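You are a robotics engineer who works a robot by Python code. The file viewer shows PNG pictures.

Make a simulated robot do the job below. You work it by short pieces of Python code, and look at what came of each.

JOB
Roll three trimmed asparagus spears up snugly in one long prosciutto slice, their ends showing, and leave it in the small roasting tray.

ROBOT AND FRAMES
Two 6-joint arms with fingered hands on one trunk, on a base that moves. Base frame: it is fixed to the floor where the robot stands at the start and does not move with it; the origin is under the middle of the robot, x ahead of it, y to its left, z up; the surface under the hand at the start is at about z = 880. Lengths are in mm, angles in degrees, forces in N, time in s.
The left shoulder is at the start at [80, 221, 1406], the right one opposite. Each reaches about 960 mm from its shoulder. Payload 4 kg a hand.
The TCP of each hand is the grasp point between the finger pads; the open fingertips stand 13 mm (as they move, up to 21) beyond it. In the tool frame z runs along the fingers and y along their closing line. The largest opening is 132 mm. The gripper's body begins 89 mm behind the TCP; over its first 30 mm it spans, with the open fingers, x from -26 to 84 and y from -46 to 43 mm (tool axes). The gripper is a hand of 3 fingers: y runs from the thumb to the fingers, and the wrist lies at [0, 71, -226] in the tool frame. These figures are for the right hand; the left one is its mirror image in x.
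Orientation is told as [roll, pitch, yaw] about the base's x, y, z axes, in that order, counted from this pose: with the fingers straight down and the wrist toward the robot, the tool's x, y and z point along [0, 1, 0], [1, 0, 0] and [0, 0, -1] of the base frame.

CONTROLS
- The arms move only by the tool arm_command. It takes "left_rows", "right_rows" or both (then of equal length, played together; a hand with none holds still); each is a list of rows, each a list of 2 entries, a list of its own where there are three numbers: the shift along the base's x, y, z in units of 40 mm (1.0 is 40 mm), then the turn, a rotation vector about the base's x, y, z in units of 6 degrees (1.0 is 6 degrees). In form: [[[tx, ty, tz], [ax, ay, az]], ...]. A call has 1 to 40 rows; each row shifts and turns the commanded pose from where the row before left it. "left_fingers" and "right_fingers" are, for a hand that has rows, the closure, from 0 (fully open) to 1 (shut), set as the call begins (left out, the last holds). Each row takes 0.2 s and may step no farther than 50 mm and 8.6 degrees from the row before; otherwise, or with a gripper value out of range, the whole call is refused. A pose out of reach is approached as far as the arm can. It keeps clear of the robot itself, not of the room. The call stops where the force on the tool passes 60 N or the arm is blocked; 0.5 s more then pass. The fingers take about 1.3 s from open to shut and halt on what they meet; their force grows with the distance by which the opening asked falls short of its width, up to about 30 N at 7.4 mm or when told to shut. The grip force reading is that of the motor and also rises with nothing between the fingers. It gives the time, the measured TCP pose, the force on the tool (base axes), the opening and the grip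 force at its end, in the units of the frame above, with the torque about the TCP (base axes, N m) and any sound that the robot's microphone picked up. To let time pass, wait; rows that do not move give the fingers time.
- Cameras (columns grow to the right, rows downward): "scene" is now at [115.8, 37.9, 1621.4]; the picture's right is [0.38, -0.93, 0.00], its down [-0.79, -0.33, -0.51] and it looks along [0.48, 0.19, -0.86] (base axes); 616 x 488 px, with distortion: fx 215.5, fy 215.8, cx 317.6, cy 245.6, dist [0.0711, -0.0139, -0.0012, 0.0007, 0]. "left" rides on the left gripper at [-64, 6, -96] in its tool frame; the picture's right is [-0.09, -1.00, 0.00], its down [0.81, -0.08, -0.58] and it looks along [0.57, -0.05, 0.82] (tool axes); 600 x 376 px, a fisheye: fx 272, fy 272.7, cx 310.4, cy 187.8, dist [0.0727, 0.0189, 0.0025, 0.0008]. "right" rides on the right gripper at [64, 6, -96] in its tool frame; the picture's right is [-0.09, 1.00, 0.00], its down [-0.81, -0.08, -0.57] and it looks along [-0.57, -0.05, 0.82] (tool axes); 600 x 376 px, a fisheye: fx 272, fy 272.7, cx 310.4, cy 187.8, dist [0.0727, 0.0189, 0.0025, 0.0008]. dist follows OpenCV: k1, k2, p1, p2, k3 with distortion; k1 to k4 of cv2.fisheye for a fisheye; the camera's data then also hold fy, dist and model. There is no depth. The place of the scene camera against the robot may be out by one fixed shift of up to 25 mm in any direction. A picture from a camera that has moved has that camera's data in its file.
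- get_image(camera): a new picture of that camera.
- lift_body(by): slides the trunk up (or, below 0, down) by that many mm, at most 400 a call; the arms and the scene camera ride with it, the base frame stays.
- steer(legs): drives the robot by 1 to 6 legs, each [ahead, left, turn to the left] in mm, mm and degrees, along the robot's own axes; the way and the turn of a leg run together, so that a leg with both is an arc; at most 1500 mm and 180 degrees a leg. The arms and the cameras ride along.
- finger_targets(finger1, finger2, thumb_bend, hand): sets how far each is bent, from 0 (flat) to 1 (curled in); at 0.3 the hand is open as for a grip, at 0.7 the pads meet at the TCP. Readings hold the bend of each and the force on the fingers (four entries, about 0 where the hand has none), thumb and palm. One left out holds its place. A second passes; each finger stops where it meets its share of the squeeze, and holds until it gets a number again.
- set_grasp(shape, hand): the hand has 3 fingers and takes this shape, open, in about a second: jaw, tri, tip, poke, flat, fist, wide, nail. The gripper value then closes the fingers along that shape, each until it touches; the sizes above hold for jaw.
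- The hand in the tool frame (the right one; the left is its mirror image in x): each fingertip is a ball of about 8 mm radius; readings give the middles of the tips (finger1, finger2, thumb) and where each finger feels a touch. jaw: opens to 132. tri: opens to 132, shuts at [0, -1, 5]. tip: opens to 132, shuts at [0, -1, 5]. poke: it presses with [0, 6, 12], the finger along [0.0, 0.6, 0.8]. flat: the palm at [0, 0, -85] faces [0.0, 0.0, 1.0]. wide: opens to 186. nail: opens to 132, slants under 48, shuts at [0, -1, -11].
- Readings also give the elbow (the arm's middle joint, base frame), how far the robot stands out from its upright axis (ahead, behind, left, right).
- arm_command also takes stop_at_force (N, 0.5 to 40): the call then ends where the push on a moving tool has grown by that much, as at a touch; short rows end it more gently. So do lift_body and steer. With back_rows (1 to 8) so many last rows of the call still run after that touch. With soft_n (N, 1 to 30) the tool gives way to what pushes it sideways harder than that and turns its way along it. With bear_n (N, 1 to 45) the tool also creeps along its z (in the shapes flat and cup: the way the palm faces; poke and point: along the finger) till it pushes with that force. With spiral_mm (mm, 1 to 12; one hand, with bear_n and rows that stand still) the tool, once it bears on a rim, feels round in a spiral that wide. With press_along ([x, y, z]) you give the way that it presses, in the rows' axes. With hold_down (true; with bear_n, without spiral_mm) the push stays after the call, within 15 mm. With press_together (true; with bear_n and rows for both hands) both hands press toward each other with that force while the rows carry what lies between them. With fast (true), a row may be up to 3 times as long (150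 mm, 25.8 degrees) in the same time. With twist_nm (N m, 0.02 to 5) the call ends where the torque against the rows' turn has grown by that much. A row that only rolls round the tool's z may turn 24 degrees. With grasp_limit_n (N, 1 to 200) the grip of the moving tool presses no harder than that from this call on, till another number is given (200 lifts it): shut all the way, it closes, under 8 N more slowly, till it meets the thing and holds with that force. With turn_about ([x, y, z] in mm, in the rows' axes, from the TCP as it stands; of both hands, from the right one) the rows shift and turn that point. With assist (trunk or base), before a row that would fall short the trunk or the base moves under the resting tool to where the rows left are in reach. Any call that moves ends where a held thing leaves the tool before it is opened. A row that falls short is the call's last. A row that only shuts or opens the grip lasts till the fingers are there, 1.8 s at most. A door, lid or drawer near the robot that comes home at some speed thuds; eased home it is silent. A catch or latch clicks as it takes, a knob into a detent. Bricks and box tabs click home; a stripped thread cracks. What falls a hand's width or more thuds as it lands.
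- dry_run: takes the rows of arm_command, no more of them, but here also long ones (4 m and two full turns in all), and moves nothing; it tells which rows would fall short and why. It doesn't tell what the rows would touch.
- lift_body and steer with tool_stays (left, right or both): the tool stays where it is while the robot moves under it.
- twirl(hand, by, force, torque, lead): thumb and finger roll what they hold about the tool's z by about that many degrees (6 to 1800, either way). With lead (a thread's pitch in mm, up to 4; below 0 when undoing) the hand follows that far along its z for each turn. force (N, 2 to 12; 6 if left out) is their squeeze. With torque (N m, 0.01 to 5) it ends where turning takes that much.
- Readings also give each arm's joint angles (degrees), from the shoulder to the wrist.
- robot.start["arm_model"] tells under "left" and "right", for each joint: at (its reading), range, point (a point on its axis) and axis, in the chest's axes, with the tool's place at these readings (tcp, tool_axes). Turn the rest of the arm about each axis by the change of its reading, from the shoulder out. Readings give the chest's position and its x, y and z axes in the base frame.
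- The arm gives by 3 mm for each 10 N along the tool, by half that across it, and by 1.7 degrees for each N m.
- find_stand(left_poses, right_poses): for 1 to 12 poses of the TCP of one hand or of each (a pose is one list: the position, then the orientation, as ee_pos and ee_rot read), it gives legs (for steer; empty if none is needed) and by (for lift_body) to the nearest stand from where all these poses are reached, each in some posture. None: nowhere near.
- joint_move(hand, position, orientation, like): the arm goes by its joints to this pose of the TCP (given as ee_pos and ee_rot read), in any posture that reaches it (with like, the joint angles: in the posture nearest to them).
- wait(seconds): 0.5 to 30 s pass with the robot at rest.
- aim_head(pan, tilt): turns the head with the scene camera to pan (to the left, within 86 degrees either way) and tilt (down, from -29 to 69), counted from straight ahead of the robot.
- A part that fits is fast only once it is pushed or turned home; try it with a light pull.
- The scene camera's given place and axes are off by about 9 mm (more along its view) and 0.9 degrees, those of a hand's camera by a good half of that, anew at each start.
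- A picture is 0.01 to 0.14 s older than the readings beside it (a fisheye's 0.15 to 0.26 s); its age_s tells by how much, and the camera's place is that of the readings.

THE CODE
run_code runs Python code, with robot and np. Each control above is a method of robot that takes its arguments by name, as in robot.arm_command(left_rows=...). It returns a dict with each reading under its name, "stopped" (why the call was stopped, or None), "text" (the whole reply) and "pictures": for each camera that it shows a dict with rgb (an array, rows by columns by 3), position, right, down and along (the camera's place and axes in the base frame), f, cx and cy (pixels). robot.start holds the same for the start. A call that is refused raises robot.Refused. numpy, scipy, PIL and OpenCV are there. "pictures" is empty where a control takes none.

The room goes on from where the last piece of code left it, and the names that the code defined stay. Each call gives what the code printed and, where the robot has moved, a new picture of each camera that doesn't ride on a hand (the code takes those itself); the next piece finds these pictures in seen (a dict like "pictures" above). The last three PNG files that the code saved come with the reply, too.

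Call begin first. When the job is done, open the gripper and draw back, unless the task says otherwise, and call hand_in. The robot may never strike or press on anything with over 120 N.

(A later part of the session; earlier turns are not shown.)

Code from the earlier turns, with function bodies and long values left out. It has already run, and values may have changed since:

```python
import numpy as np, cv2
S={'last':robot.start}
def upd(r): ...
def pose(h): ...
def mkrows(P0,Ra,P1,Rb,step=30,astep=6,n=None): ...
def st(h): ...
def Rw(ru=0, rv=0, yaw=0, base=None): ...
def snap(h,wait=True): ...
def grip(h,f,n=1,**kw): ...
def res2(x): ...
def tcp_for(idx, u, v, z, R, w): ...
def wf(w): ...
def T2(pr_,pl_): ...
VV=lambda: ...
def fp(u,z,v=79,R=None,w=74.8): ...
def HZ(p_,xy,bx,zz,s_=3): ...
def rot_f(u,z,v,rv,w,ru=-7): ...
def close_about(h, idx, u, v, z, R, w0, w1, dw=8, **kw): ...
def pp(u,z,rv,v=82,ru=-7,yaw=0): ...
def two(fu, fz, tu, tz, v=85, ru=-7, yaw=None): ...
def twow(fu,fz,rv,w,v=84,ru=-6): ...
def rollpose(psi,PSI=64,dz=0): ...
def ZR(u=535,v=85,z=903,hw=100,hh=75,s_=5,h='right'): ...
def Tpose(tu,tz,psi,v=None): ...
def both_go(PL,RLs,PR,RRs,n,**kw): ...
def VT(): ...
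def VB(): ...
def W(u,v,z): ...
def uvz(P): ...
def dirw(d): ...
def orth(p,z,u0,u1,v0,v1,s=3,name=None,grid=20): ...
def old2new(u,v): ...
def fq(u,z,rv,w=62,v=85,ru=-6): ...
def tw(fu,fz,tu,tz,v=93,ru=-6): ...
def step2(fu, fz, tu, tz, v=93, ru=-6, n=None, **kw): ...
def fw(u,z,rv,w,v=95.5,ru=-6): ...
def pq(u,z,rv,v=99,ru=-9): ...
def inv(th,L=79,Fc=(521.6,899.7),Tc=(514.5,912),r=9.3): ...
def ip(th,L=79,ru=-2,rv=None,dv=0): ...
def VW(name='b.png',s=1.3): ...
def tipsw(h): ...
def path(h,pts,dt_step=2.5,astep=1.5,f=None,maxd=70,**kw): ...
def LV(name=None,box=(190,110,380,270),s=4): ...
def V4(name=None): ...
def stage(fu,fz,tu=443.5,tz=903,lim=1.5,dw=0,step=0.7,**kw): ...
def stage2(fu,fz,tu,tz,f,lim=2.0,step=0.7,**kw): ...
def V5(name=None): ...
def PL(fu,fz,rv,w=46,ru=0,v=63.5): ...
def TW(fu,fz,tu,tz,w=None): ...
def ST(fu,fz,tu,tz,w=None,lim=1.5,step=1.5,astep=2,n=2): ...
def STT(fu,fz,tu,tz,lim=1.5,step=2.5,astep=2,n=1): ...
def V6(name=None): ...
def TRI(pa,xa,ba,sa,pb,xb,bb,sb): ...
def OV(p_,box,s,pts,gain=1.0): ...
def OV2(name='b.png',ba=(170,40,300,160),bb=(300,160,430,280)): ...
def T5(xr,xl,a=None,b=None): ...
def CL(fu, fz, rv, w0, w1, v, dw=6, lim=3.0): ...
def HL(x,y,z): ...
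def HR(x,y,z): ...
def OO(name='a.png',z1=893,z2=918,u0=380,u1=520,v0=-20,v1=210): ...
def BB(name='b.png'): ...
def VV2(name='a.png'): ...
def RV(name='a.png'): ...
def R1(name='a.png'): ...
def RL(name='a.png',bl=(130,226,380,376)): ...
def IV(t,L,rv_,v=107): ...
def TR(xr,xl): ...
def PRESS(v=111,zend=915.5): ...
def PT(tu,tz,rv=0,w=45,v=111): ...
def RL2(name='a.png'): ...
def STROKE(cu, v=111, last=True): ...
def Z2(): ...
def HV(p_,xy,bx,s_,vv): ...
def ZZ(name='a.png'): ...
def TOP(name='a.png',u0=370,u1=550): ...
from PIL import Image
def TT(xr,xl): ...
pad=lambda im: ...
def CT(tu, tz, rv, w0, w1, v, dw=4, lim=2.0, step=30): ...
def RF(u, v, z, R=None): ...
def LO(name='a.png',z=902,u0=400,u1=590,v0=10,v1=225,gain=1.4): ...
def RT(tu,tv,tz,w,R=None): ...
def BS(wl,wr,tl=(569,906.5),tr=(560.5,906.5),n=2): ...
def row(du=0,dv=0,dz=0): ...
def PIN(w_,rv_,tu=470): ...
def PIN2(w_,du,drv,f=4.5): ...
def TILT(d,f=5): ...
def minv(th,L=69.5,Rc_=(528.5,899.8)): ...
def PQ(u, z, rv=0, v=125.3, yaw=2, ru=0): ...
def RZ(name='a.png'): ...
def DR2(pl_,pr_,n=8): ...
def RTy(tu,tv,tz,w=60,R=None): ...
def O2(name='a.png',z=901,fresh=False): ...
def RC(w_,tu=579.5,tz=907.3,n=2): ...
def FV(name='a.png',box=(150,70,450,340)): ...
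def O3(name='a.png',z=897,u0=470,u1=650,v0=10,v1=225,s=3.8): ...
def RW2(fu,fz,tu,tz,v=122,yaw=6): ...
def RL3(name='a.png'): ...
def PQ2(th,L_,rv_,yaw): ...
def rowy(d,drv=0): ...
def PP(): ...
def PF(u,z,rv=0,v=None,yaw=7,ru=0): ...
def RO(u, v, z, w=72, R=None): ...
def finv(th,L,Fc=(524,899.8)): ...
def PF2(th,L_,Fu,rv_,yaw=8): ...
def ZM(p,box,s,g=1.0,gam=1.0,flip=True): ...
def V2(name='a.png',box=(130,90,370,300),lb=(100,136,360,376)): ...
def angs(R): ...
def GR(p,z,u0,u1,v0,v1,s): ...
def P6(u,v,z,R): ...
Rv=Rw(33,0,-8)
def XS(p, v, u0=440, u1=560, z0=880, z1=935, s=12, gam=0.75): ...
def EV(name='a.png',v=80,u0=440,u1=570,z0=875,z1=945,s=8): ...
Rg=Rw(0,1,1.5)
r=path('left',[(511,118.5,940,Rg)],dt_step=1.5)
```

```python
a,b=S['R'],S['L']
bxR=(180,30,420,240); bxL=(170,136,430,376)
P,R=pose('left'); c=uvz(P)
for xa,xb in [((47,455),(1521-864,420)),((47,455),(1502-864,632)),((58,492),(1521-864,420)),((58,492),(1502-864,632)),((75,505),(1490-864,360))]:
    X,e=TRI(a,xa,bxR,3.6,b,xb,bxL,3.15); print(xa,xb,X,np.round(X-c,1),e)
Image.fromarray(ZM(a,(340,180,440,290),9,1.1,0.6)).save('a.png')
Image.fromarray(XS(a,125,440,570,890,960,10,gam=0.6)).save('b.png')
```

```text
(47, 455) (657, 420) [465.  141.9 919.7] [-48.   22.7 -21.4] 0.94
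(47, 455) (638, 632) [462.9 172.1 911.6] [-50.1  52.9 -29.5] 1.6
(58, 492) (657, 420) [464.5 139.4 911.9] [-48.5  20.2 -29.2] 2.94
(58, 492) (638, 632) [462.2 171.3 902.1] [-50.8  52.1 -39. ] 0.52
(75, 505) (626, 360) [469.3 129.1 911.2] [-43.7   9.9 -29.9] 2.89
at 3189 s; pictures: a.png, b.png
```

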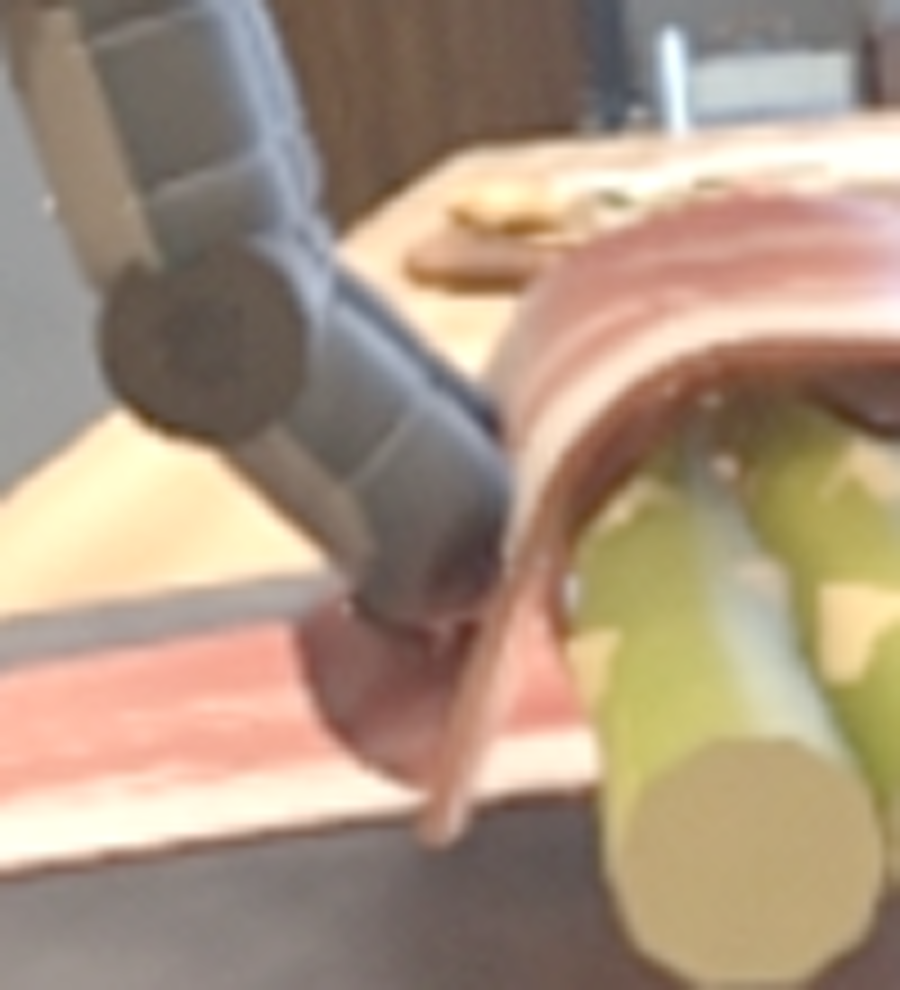

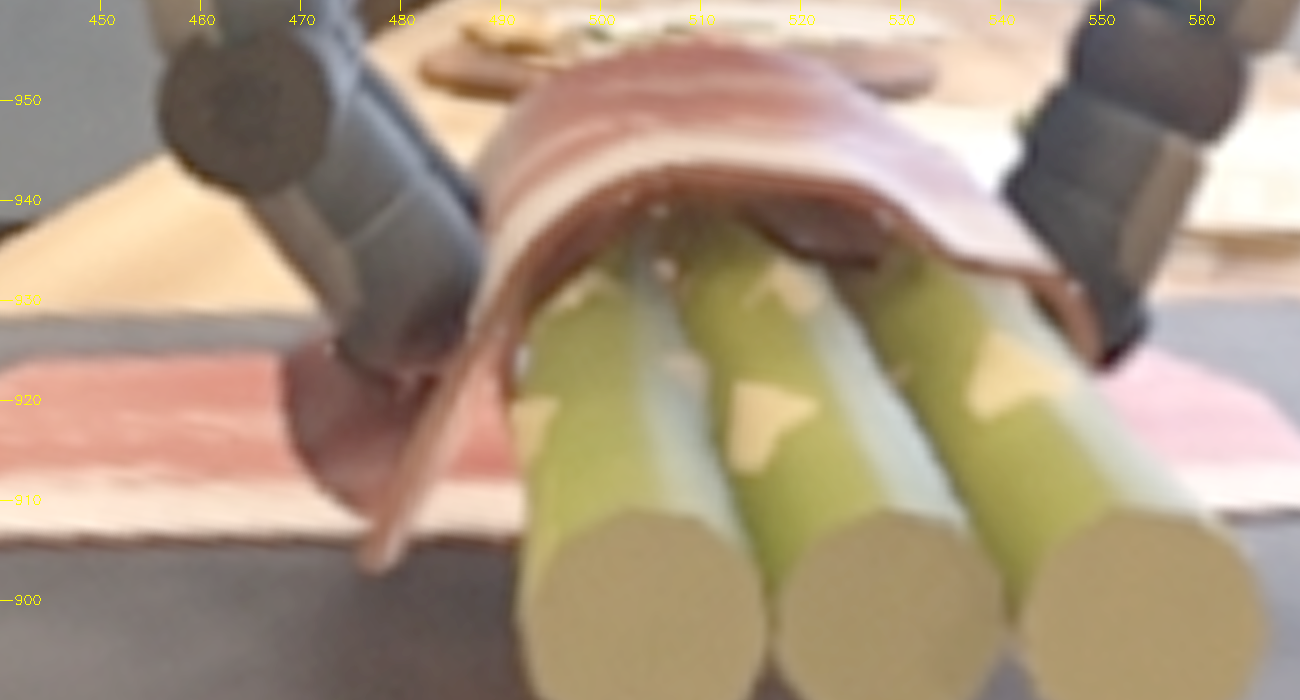

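```python
r=path('right',[(530,-45,940,Rv)],dt_step=10,astep=3); print('out of reach' in r['text'])
r=path('left',[(530,75,944,Rw(0,-12,0))],dt_step=2.5,astep=1.0); print(r['stopped'],'out of reach' in r['text'])
r=path('left',[(540,68,948,Rw(0,-35,-1))],dt_step=2.5,astep=1.0); print(r['stopped'],'out of reach' in r['text'])
V2('a.png',box=(180,30,420,240),lb=(170,136,430,376))
```

```text
right uvz [529.6 -44.6 941. ] rot [-33.3, 0.0, -177.5] F [ 0.3  0.5 -0.3] w 131.9 gf 0.1 ff [0.0, 0.0, 0.1, 0.1, 0.0, 0.0] 
   tips [[454.5, -40.8, 930.6], [457.8, -21.5, 943.6], [604.2, -52.4, 936.9]] q [-24, 3, 0, 103, 12, -57, -150] 
False
left uvz [525.3  84.2 946. ] rot [0.1, 9.1, -169.3] F [-0.1  0.9 -0.2] w 32.7 gf 1.9 ff [0.0, 0.1, 0.0, 0.1, 0.0, 0.1] 
   tips [[502.5, 96.2, 936.5], [502.7, 72.4, 937.1], [550.7, 84.5, 945.7]] q [-10, -13, 0, 124, -18, -65, -157] STOP stopped in row 17 (left hand): the held thing left the tool; the commanded pose is now the measured one
stopped in row 17 (left hand): the held thing left the tool; the commanded pose is now the measured one False
left uvz [539.1  69.1 946.6] rot [0.1, 34.8, -170.5] F [ 0.2  0.2 -0.1] w 20.1 gf 0.0 ff [0.0, 0.0, 0.0, 0.0, 0.0, 0.0] 
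   tips [[527.3, 81.6, 932.1], [527.3, 56.9, 932.0], [556.6, 69.4, 954.5]] q [-19, -23, 0, 120, -53, -38, -125] 
None False
at 3200 s; pictures: scene, a.png
```

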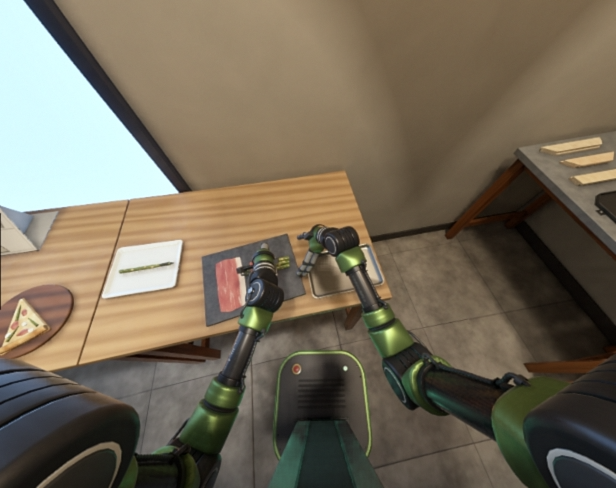

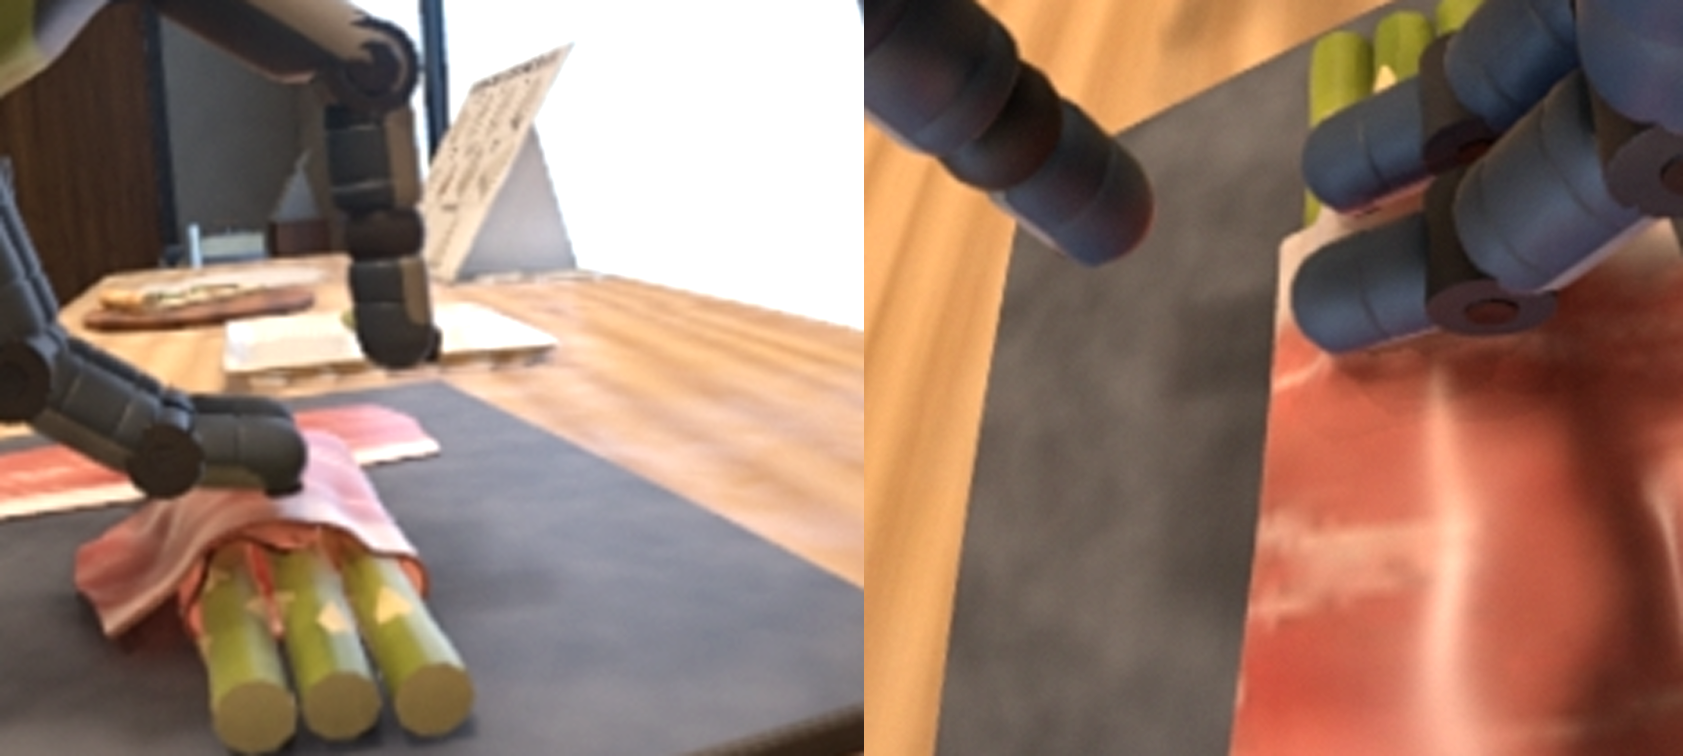

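```python
r=path('left',[(530,80,965,Rw(0,-15,0)),(520,90,970,Rw(0,0,0))],dt_step=6,astep=3,f=wf(88)); print(r['stopped'],'out of reach' in r['text'])
O3('a.png',z=900,u0=440,u1=600,v0=-30,v1=215,s=3.3)
Image.fromarray(XS(S['R'],50,450,580,880,940,10)).save('b.png')
```

```text
left uvz [521.6  89.3 970.3] rot [0.1, 0.2, -169.4] F [ 0.1 -0.2  0. ] w 87.3 gf 0.0 ff [0.0, 0.0, 0.1, 0.0, 0.1, 0.0] 
   tips [[469.3, 101.5, 965.1], [470.5, 77.0, 965.1], [574.6, 89.4, 966.5]] q [-7, -6, 0, 125, -13, -80, -163] 
None False
at 3204 s; pictures: scene, a.png, b.png
```

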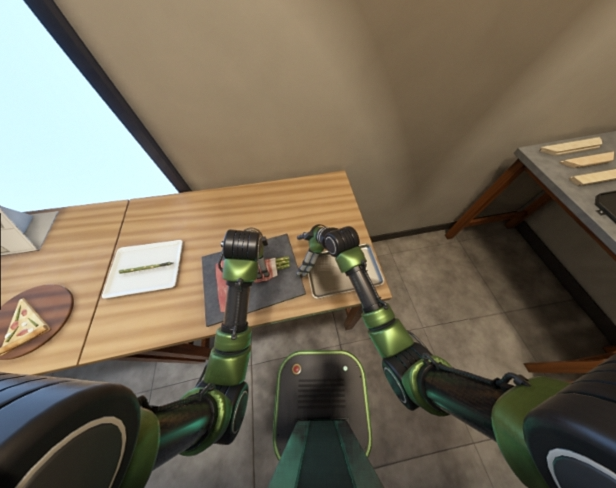

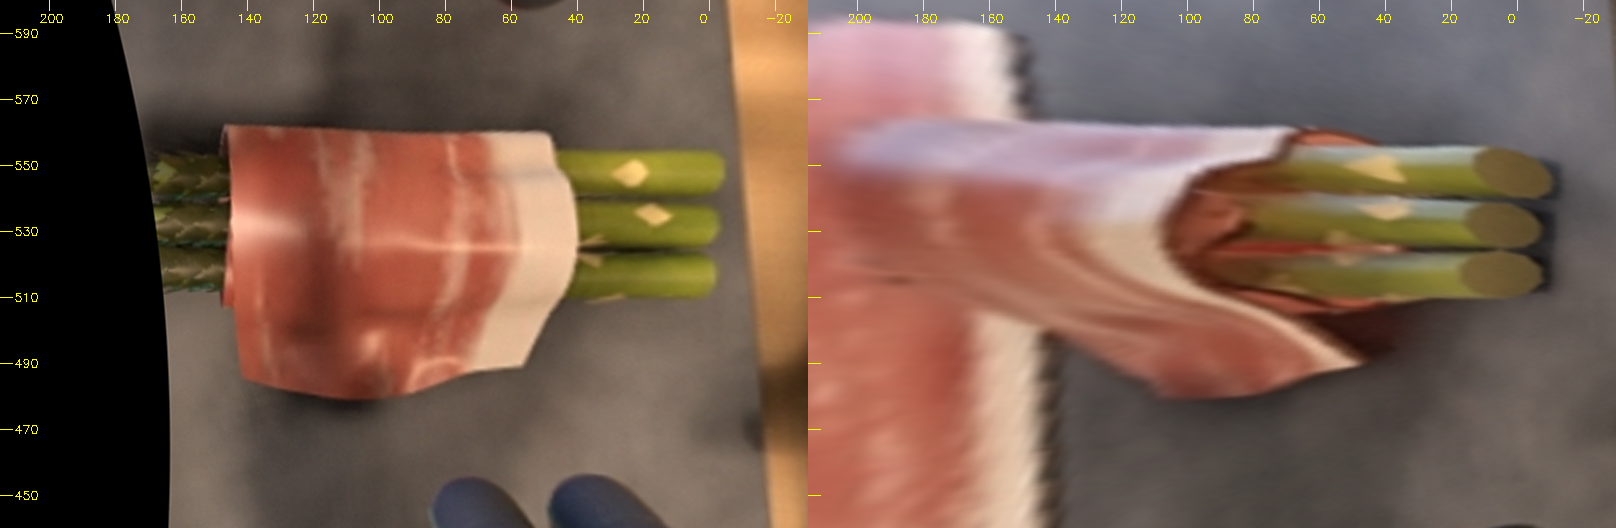

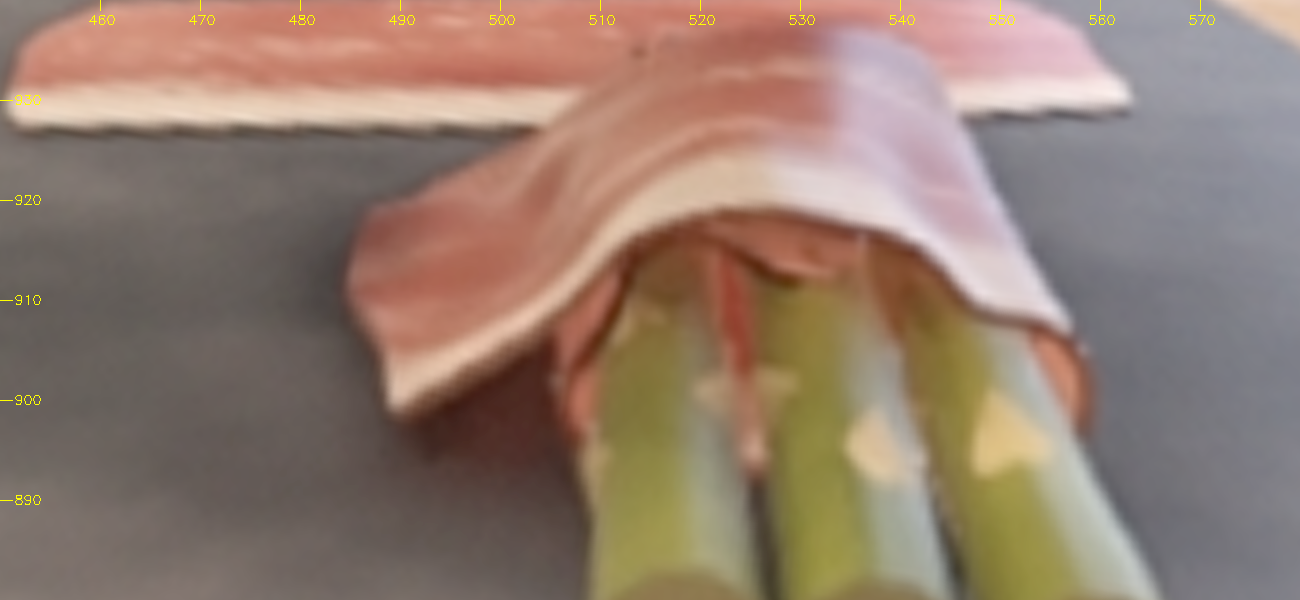

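```python
def LF(u,v,z,R,w=88):
    return (*tcp_for('f',u,v,z,R,w),R)
Rs_=Rw(0,6,0)
r=path('left',[LF(480,96,950,Rs_),LF(494,96,921,Rs_)],dt_step=4,astep=2); print('out of reach' in r['text'])
def E2(name='a.png',v=50,u0=460,u1=600,z0=880,z1=950,s=7.5,lb=(170,136,430,376)):
    a=snap('right'); b=snap('left',False); S['R'],S['L']=a,b
    i1=XS(a,v,u0,u1,z0,z1,s); i2=OV(b,lb,i1.shape[0]/(lb[3]-lb[1]),[],1.5); h=min(i1.shape[0],i2.shape[0])
    Image.fromarray(np.hstack([i1[:h],i2[:h]])).save(name)
r=path('left',[LF(508,96,921,Rs_)],dt_step=1.5); E2('a.png',lb=(260,136,520,376))
r=path('left',[LF(520,96,922,Rs_)],dt_step=1.5); E2('b.png',lb=(260,136,520,376))
```

```text
left uvz [544.6  95.8 920.5] rot [-0.1, -6.2, -169.4] F [-1.2 -0.2 -0.7] w 87.3 gf 0.0 ff [0.0, 0.0, 0.1, 0.0, 0.0, 0.0] 
   tips [[492.0, 108.0, 921.2], [493.2, 83.5, 921.0], [596.8, 95.9, 910.8]] q [-3, -2, 0, 112, -9, -78, -165] 
False
left uvz [560.6  96.6 920.3] rot [0.0, -5.7, -169.4] F [-0.4  0.8 -0.9] w 87.3 gf 0.0 ff [0.0, 0.0, 0.0, 0.0, 0.0, 0.0] 
   tips [[508.0, 108.8, 920.5], [509.3, 84.3, 920.4], [612.9, 96.7, 911.1]] q [-2, 0, 0, 110, -9, -77, -165] 
left uvz [571.8  96.9 921. ] rot [-0.2, -6.2, -169.4] F [-0.7  0.   0.2] w 87.3 gf 0.0 ff [0.0, 0.0, 0.0, 0.0, 0.0, 0.0] 
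   tips [[519.3, 109.1, 921.7], [519.0, 84.2, 921.2], [624.1, 97.0, 911.3]] q [-2, 2, 0, 108, -8, -78, -166]
at 3213 s; pictures: scene, a.png, b.png
```

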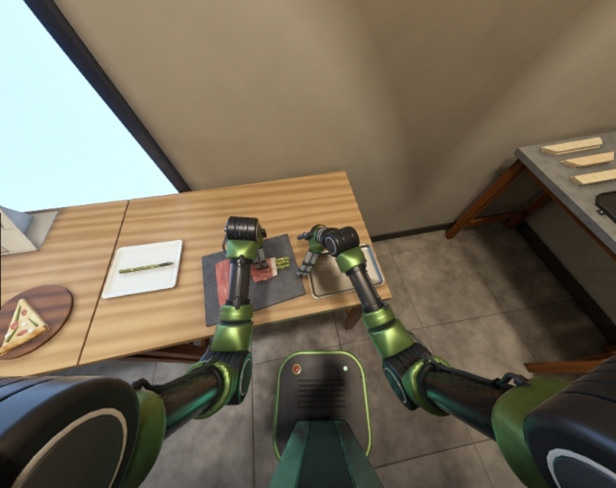

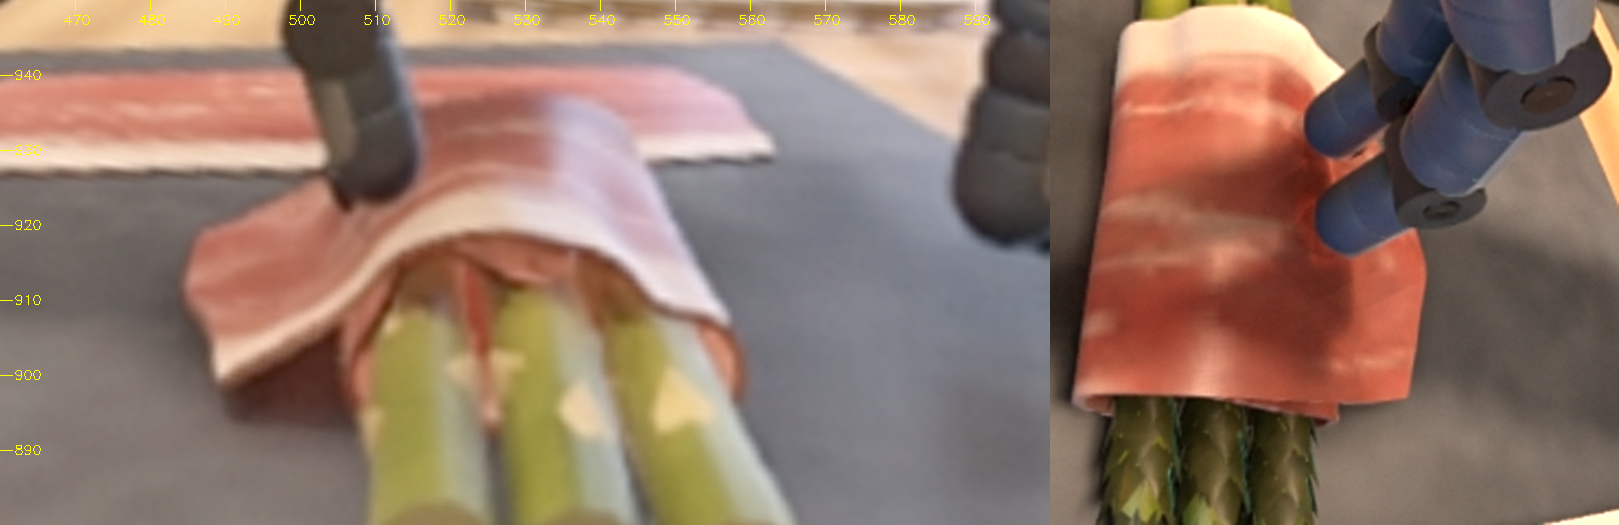

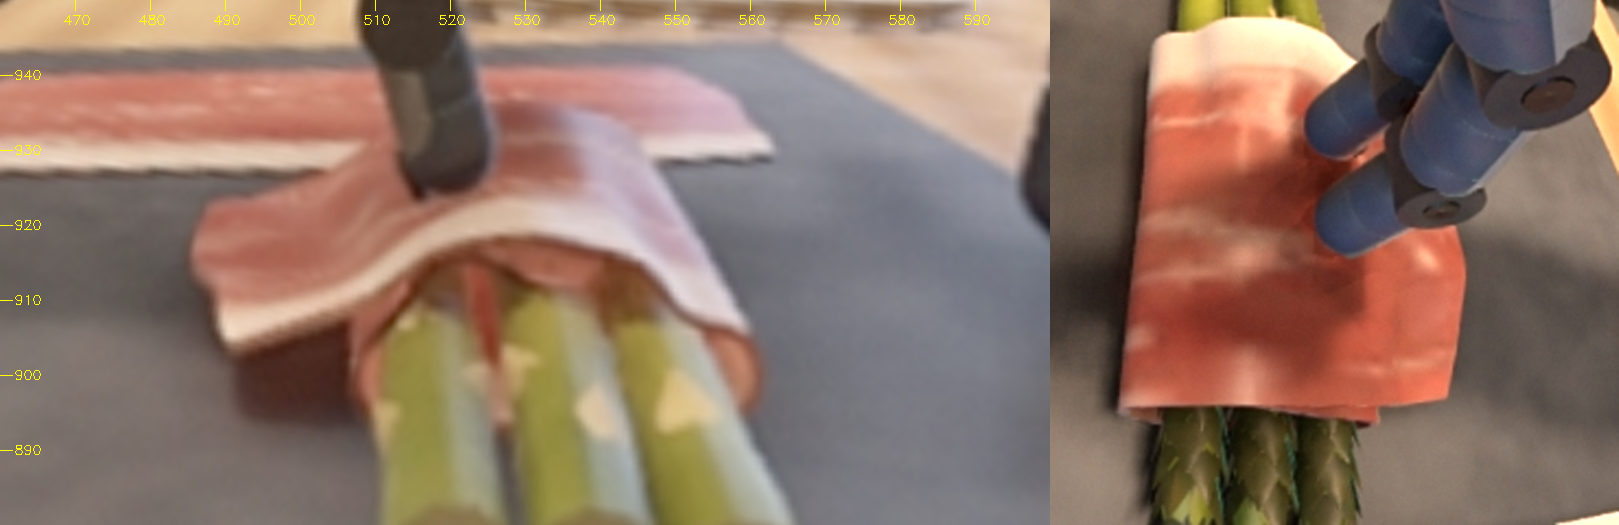

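```python
r=path('left',[LF(514,96,923,Rs_)],dt_step=2)
r=path('left',[LF(515,96,916,Rs_)],dt_step=0.8,stop_at_force=1.5); print(r['stopped'])
T_=tipsw('left'); z_=T_[:2,2].mean(); print(z_)
E2('a.png',lb=(260,136,520,376))
r=path('left',[LF(529,96,z_,Rs_)],dt_step=1.2,stop_at_force=4); print(r['stopped']); E2('b.png',lb=(260,136,520,376))
```

```text
left uvz [565.9  96.7 922.1] rot [0.4, -6.0, -169.9] F [-0.5  0.8  0.6] w 87.3 gf 0.0 ff [0.1, 0.0, 0.0, 0.0, 0.1, 0.0] 
   tips [[513.4, 109.3, 922.5], [513.0, 84.4, 922.2], [618.2, 96.3, 912.6]] q [-2, 1, 0, 109, -8, -77, -166] 
left uvz [568.5  95.8 918.4] rot [-0.2, -6.1, -169.3] F [ 0.  -0.3  0.5] w 87.9 gf 0.0 ff [0.0, 0.0, 0.0, 0.1, 0.1, 0.1] 
   tips [[515.9, 107.9, 919.0], [515.7, 83.0, 918.5], [620.7, 96.0, 908.8]] q [-2, 2, 0, 108, -9, -77, -166] STOP stopped in row 9 (left hand): the force on the tool changed by as much as was asked; the commanded pose now lies on the row's line, as far along as the tool got
stopped in row 9 (left hand): the force on the tool changed by as much as was asked; the commanded pose now lies on the row's line, as far along as the tool got
918.7474743019434
left uvz [580.7  95.1 920. ] rot [-0.2, -6.2, -169.4] F [-0.3  1.   3. ] w 88.5 gf 0.1 ff [0.0, 0.0, 0.0, 0.1, 0.1, 0.1] 
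   tips [[528.2, 107.3, 920.7], [528.2, 83.6, 920.1], [633.0, 95.2, 910.3]] q [-2, 3, 0, 106, -8, -77, -166] 
None
at 3221 s; pictures: scene, a.png, b.png
```

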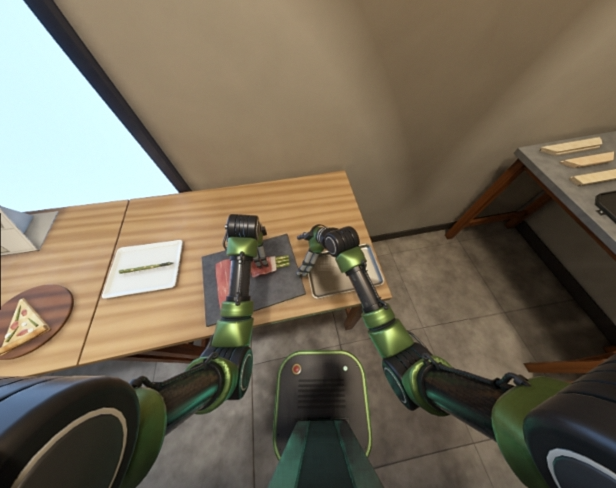

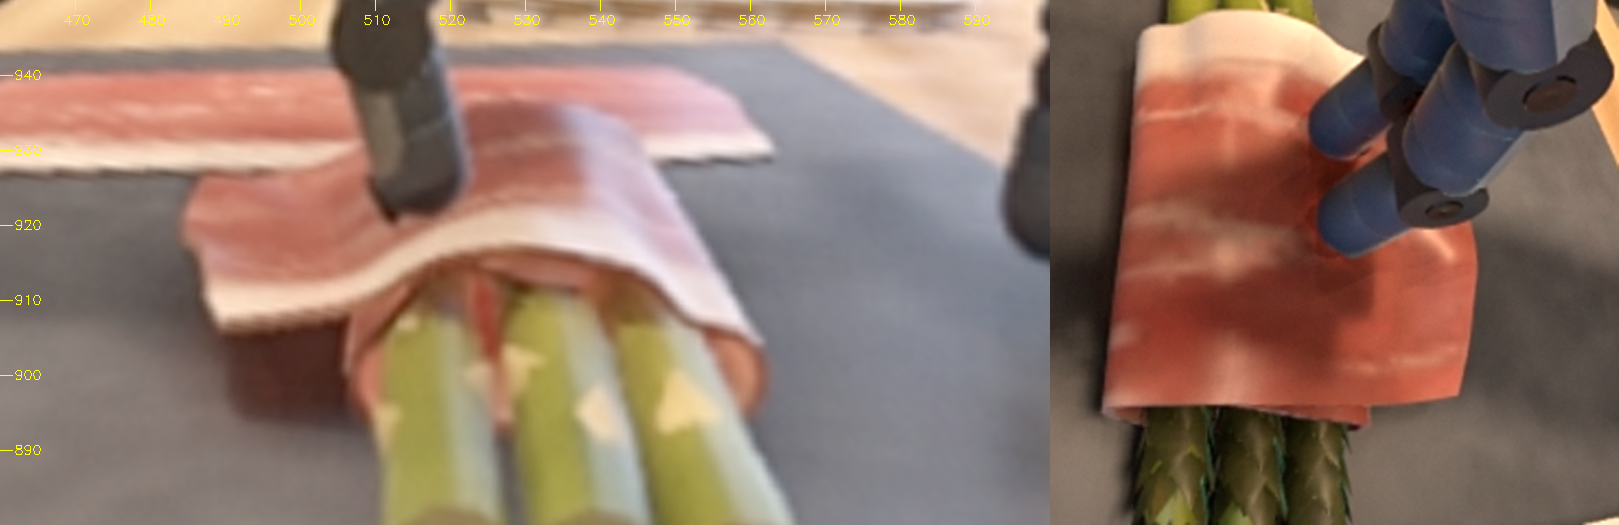

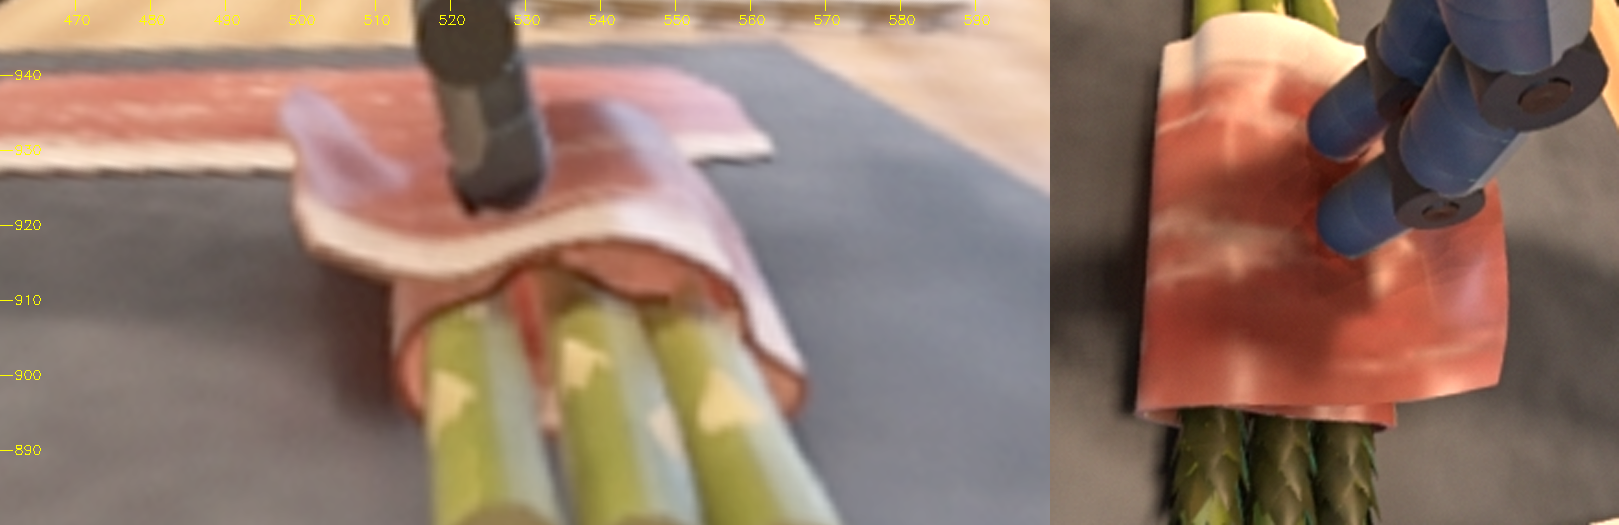

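```python
r=path('left',[LF(539,96,919.5,Rs_)],dt_step=1.2,stop_at_force=5); print(r['stopped']); E2('a.png',lb=(260,136,520,376))
r=path('left',[LF(538,96,945,Rs_)],dt_step=2.5); E2('b.png',lb=(260,136,520,376))
```

```text
left uvz [590.   97.  919.9] rot [0.5, -6.0, -169.5] F [-1.4 -1.6  3.9] w 88.0 gf 0.0 ff [0.0, 0.1, 0.1, 0.0, 0.0, 0.0] 
   tips [[536.7, 108.6, 920.7], [536.2, 85.8, 920.7], [642.3, 96.9, 910.4]] q [-1, 5, 0, 105, -8, -76, -166] 
None
left uvz [592.5  94.8 943. ] rot [-0.3, -5.5, -169.6] F [-0.5 -0.4  0.5] w 86.9 gf 0.1 ff [0.0, 0.0, 0.0, 0.0, 0.0, 0.0] 
   tips [[540.3, 107.0, 943.1], [540.3, 82.3, 942.6], [644.9, 94.7, 933.9]] q [-2, 6, 0, 108, -8, -80, -167]
at 3227 s; pictures: scene, a.png, b.png
```

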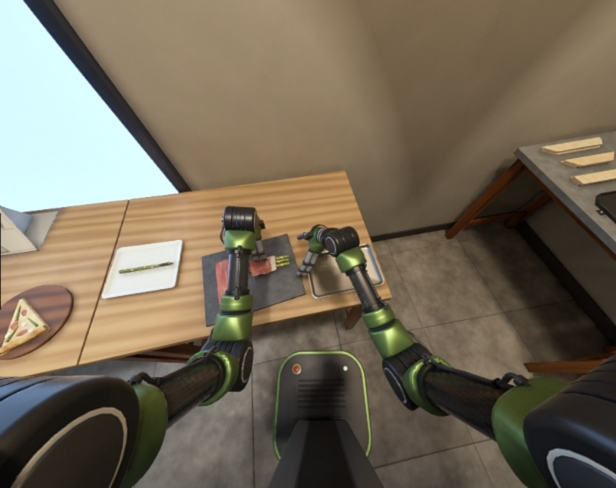

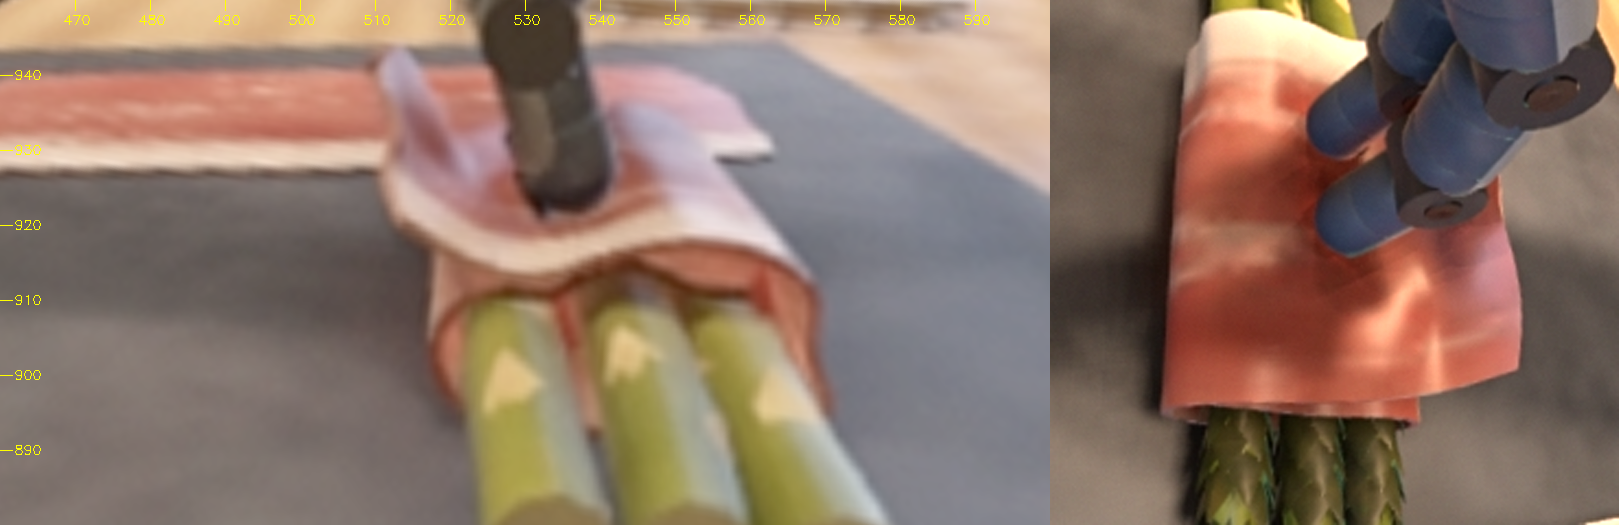

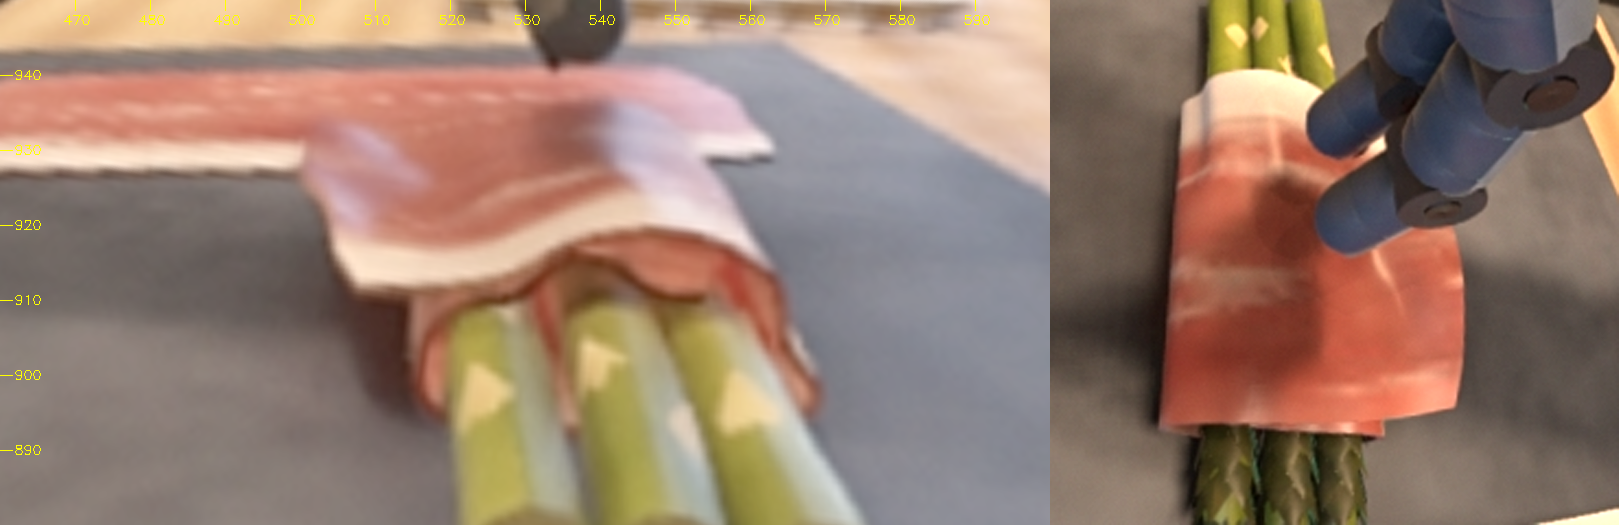

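```python
R0_=Rw(0,0,0)
r=path('left',[LF(505,97,945,R0_),LF(480,97,935,R0_),LF(480,97,904,R0_)],dt_step=4,astep=2); print('out of reach' in r['text'])
r=path('left',[LF(504,97,903.3,R0_)],dt_step=1.5); E2('a.png',lb=(260,136,520,376))
```

```text
left uvz [532.4  96.5 909. ] rot [0.2, 0.0, -169.5] F [-0.1 -0.1  0.4] w 87.0 gf 0.0 ff [0.0, 0.0, 0.1, 0.0, 0.0, 0.1] 
   tips [[480.4, 108.5, 904.0], [480.5, 83.8, 903.7], [585.4, 96.4, 905.0]] q [-5, -8, 0, 116, -12, -69, -162] 
False
left uvz [557.2  98.6 907.4] rot [0.2, 0.0, -169.5] F [ 0.   0.6 -0.6] w 87.0 gf 0.0 ff [0.1, 0.1, 0.0, 0.0, 0.0, 0.0] 
   tips [[505.2, 110.7, 902.4], [505.3, 85.9, 902.1], [610.2, 98.6, 903.4]] q [-4, -4, 0, 112, -11, -69, -164]
at 3237 s; pictures: scene, a.png
```

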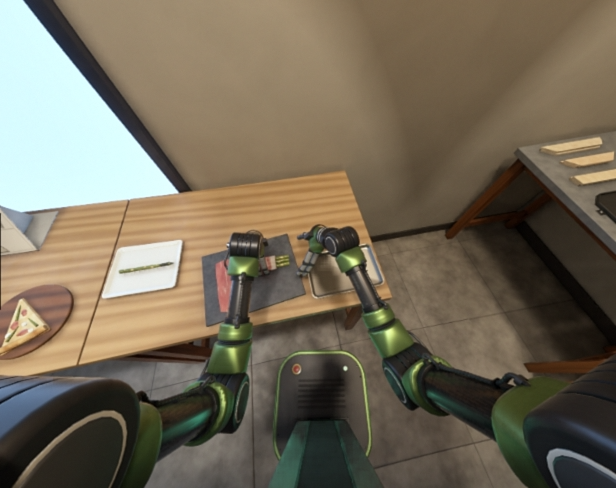

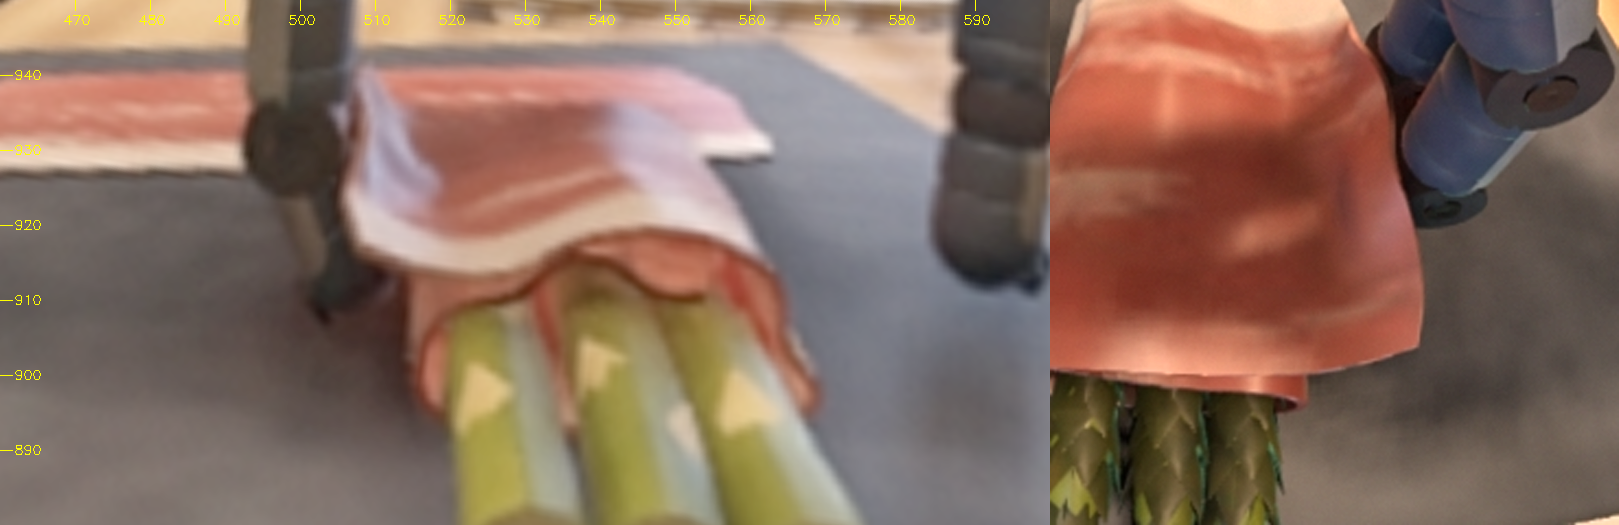

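```python
r=path('left',[LF(508,98,910,R0_),LF(513,98,917,R0_),LF(520,98,922,R0_)],dt_step=1.5); E2('a.png',lb=(220,136,480,376))
```

```text
left uvz [570.4  96.4 928.8] rot [-0.3, 0.1, -169.5] F [ 0.5 -0.4  0.1] w 87.0 gf 0.0 ff [0.1, 0.0, 0.1, 0.0, 0.1, 0.0] 
   tips [[518.4, 108.5, 923.8], [518.5, 83.8, 923.3], [623.4, 96.4, 924.9]] q [-3, -2, 0, 112, -11, -72, -165]
at 3242 s; pictures: scene, a.png
```

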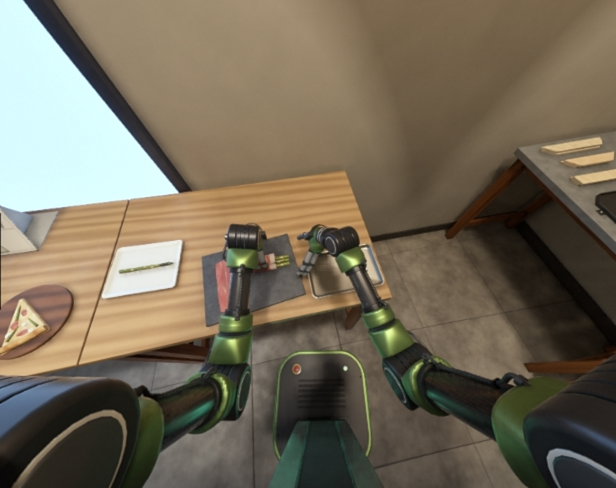

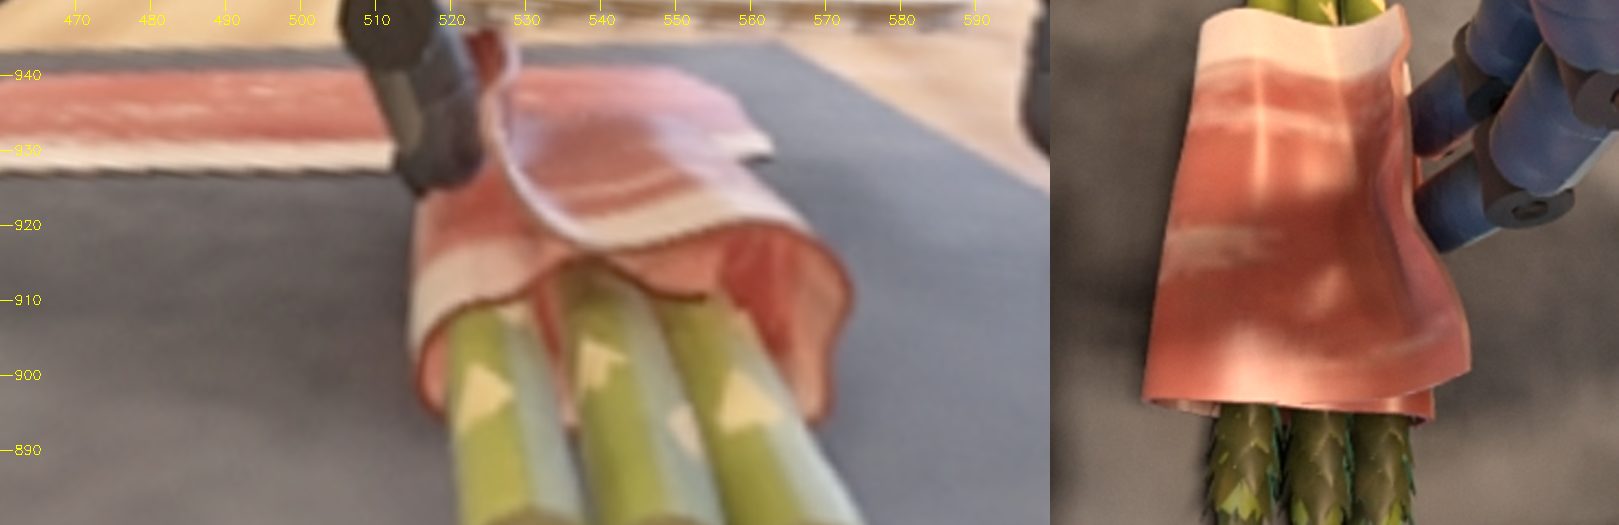

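```python
def CLf(fu,fv,fz,R,w0,w1,dw=6,lim=3.0):
    for w_ in np.linspace(w0,w1,int(np.ceil(abs(w0-w1)/dw))+1)[1:]:
        p=LF(fu,fv,fz,R,w=max(w_,0)); P0,Ra=pose('left')
        rows=mkrows(P0,Ra,W(*p[:3]),p[3],30,4,1)
        r=upd(robot.arm_command(left_rows=rows,left_fingers=float(wf(max(w_,0))),grasp_limit_n=lim))
        T_=tipsw('left'); print(round(w_),np.round(T_[:2].mean(0),1),np.round(T_[2],1),r['left_finger forces'],r['stopped'])
CLf(520,98,922,R0_,87,40,dw=8,lim=8); E2('a.png',lb=(200,136,460,376))
CLf(520,98,922,R0_,40,14,dw=6.5,lim=8); E2('b.png',lb=(200,136,460,376))
```

```text
79 [520.   99.4 922.5] [612.9  98.7 923.5] [0.0, 0.0, 0.0, 0.0, 0.1, 0.1] None
71 [522.4  97.  920.8] [606.5  96.7 921. ] [0.0, 0.1, 0.0, 0.0, 0.0, 0.0] None
64 [522.2  98.6 922.8] [599.7  98.2 923.8] [0.1, 0.1, 0.1, 0.1, 0.0, 0.0] None
56 [519.9  99.  922.1] [591.6  98.2 922.9] [0.0, 0.0, 0.0, 0.0, 0.0, 0.0] None
48 [521.8  96.6 922.3] [583.5  97.1 923.3] [0.0, 0.0, 0.0, 0.0, 0.0, 0.1] None
40 [518.7  98.7 921.2] [575.8  98.8 922.8] [0.0, 0.1, 0.1, 0.0, 0.0, 0.1] None
34 [522.1  97.9 923.8] [570.5  98.1 925.5] [0.0, 0.0, 0.1, 0.0, 0.0, 0.0] None
27 [523.3  97.7 921.2] [557.5  97.6 923.2] [0.0, 0.0, 0.0, 0.0, 0.0, 0.1] None
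20 [524.4  97.3 922.6] [556.6  96.8 924. ] [0.1, 0.1, 0.0, 0.0, 0.0, 0.0] None
14 [525.1  97.7 923.8] [544.3  97.2 926.1] [0.0, 0.0, 0.0, 0.0, 0.0, 0.0] None
at 3252 s; pictures: scene, a.png, b.png
```

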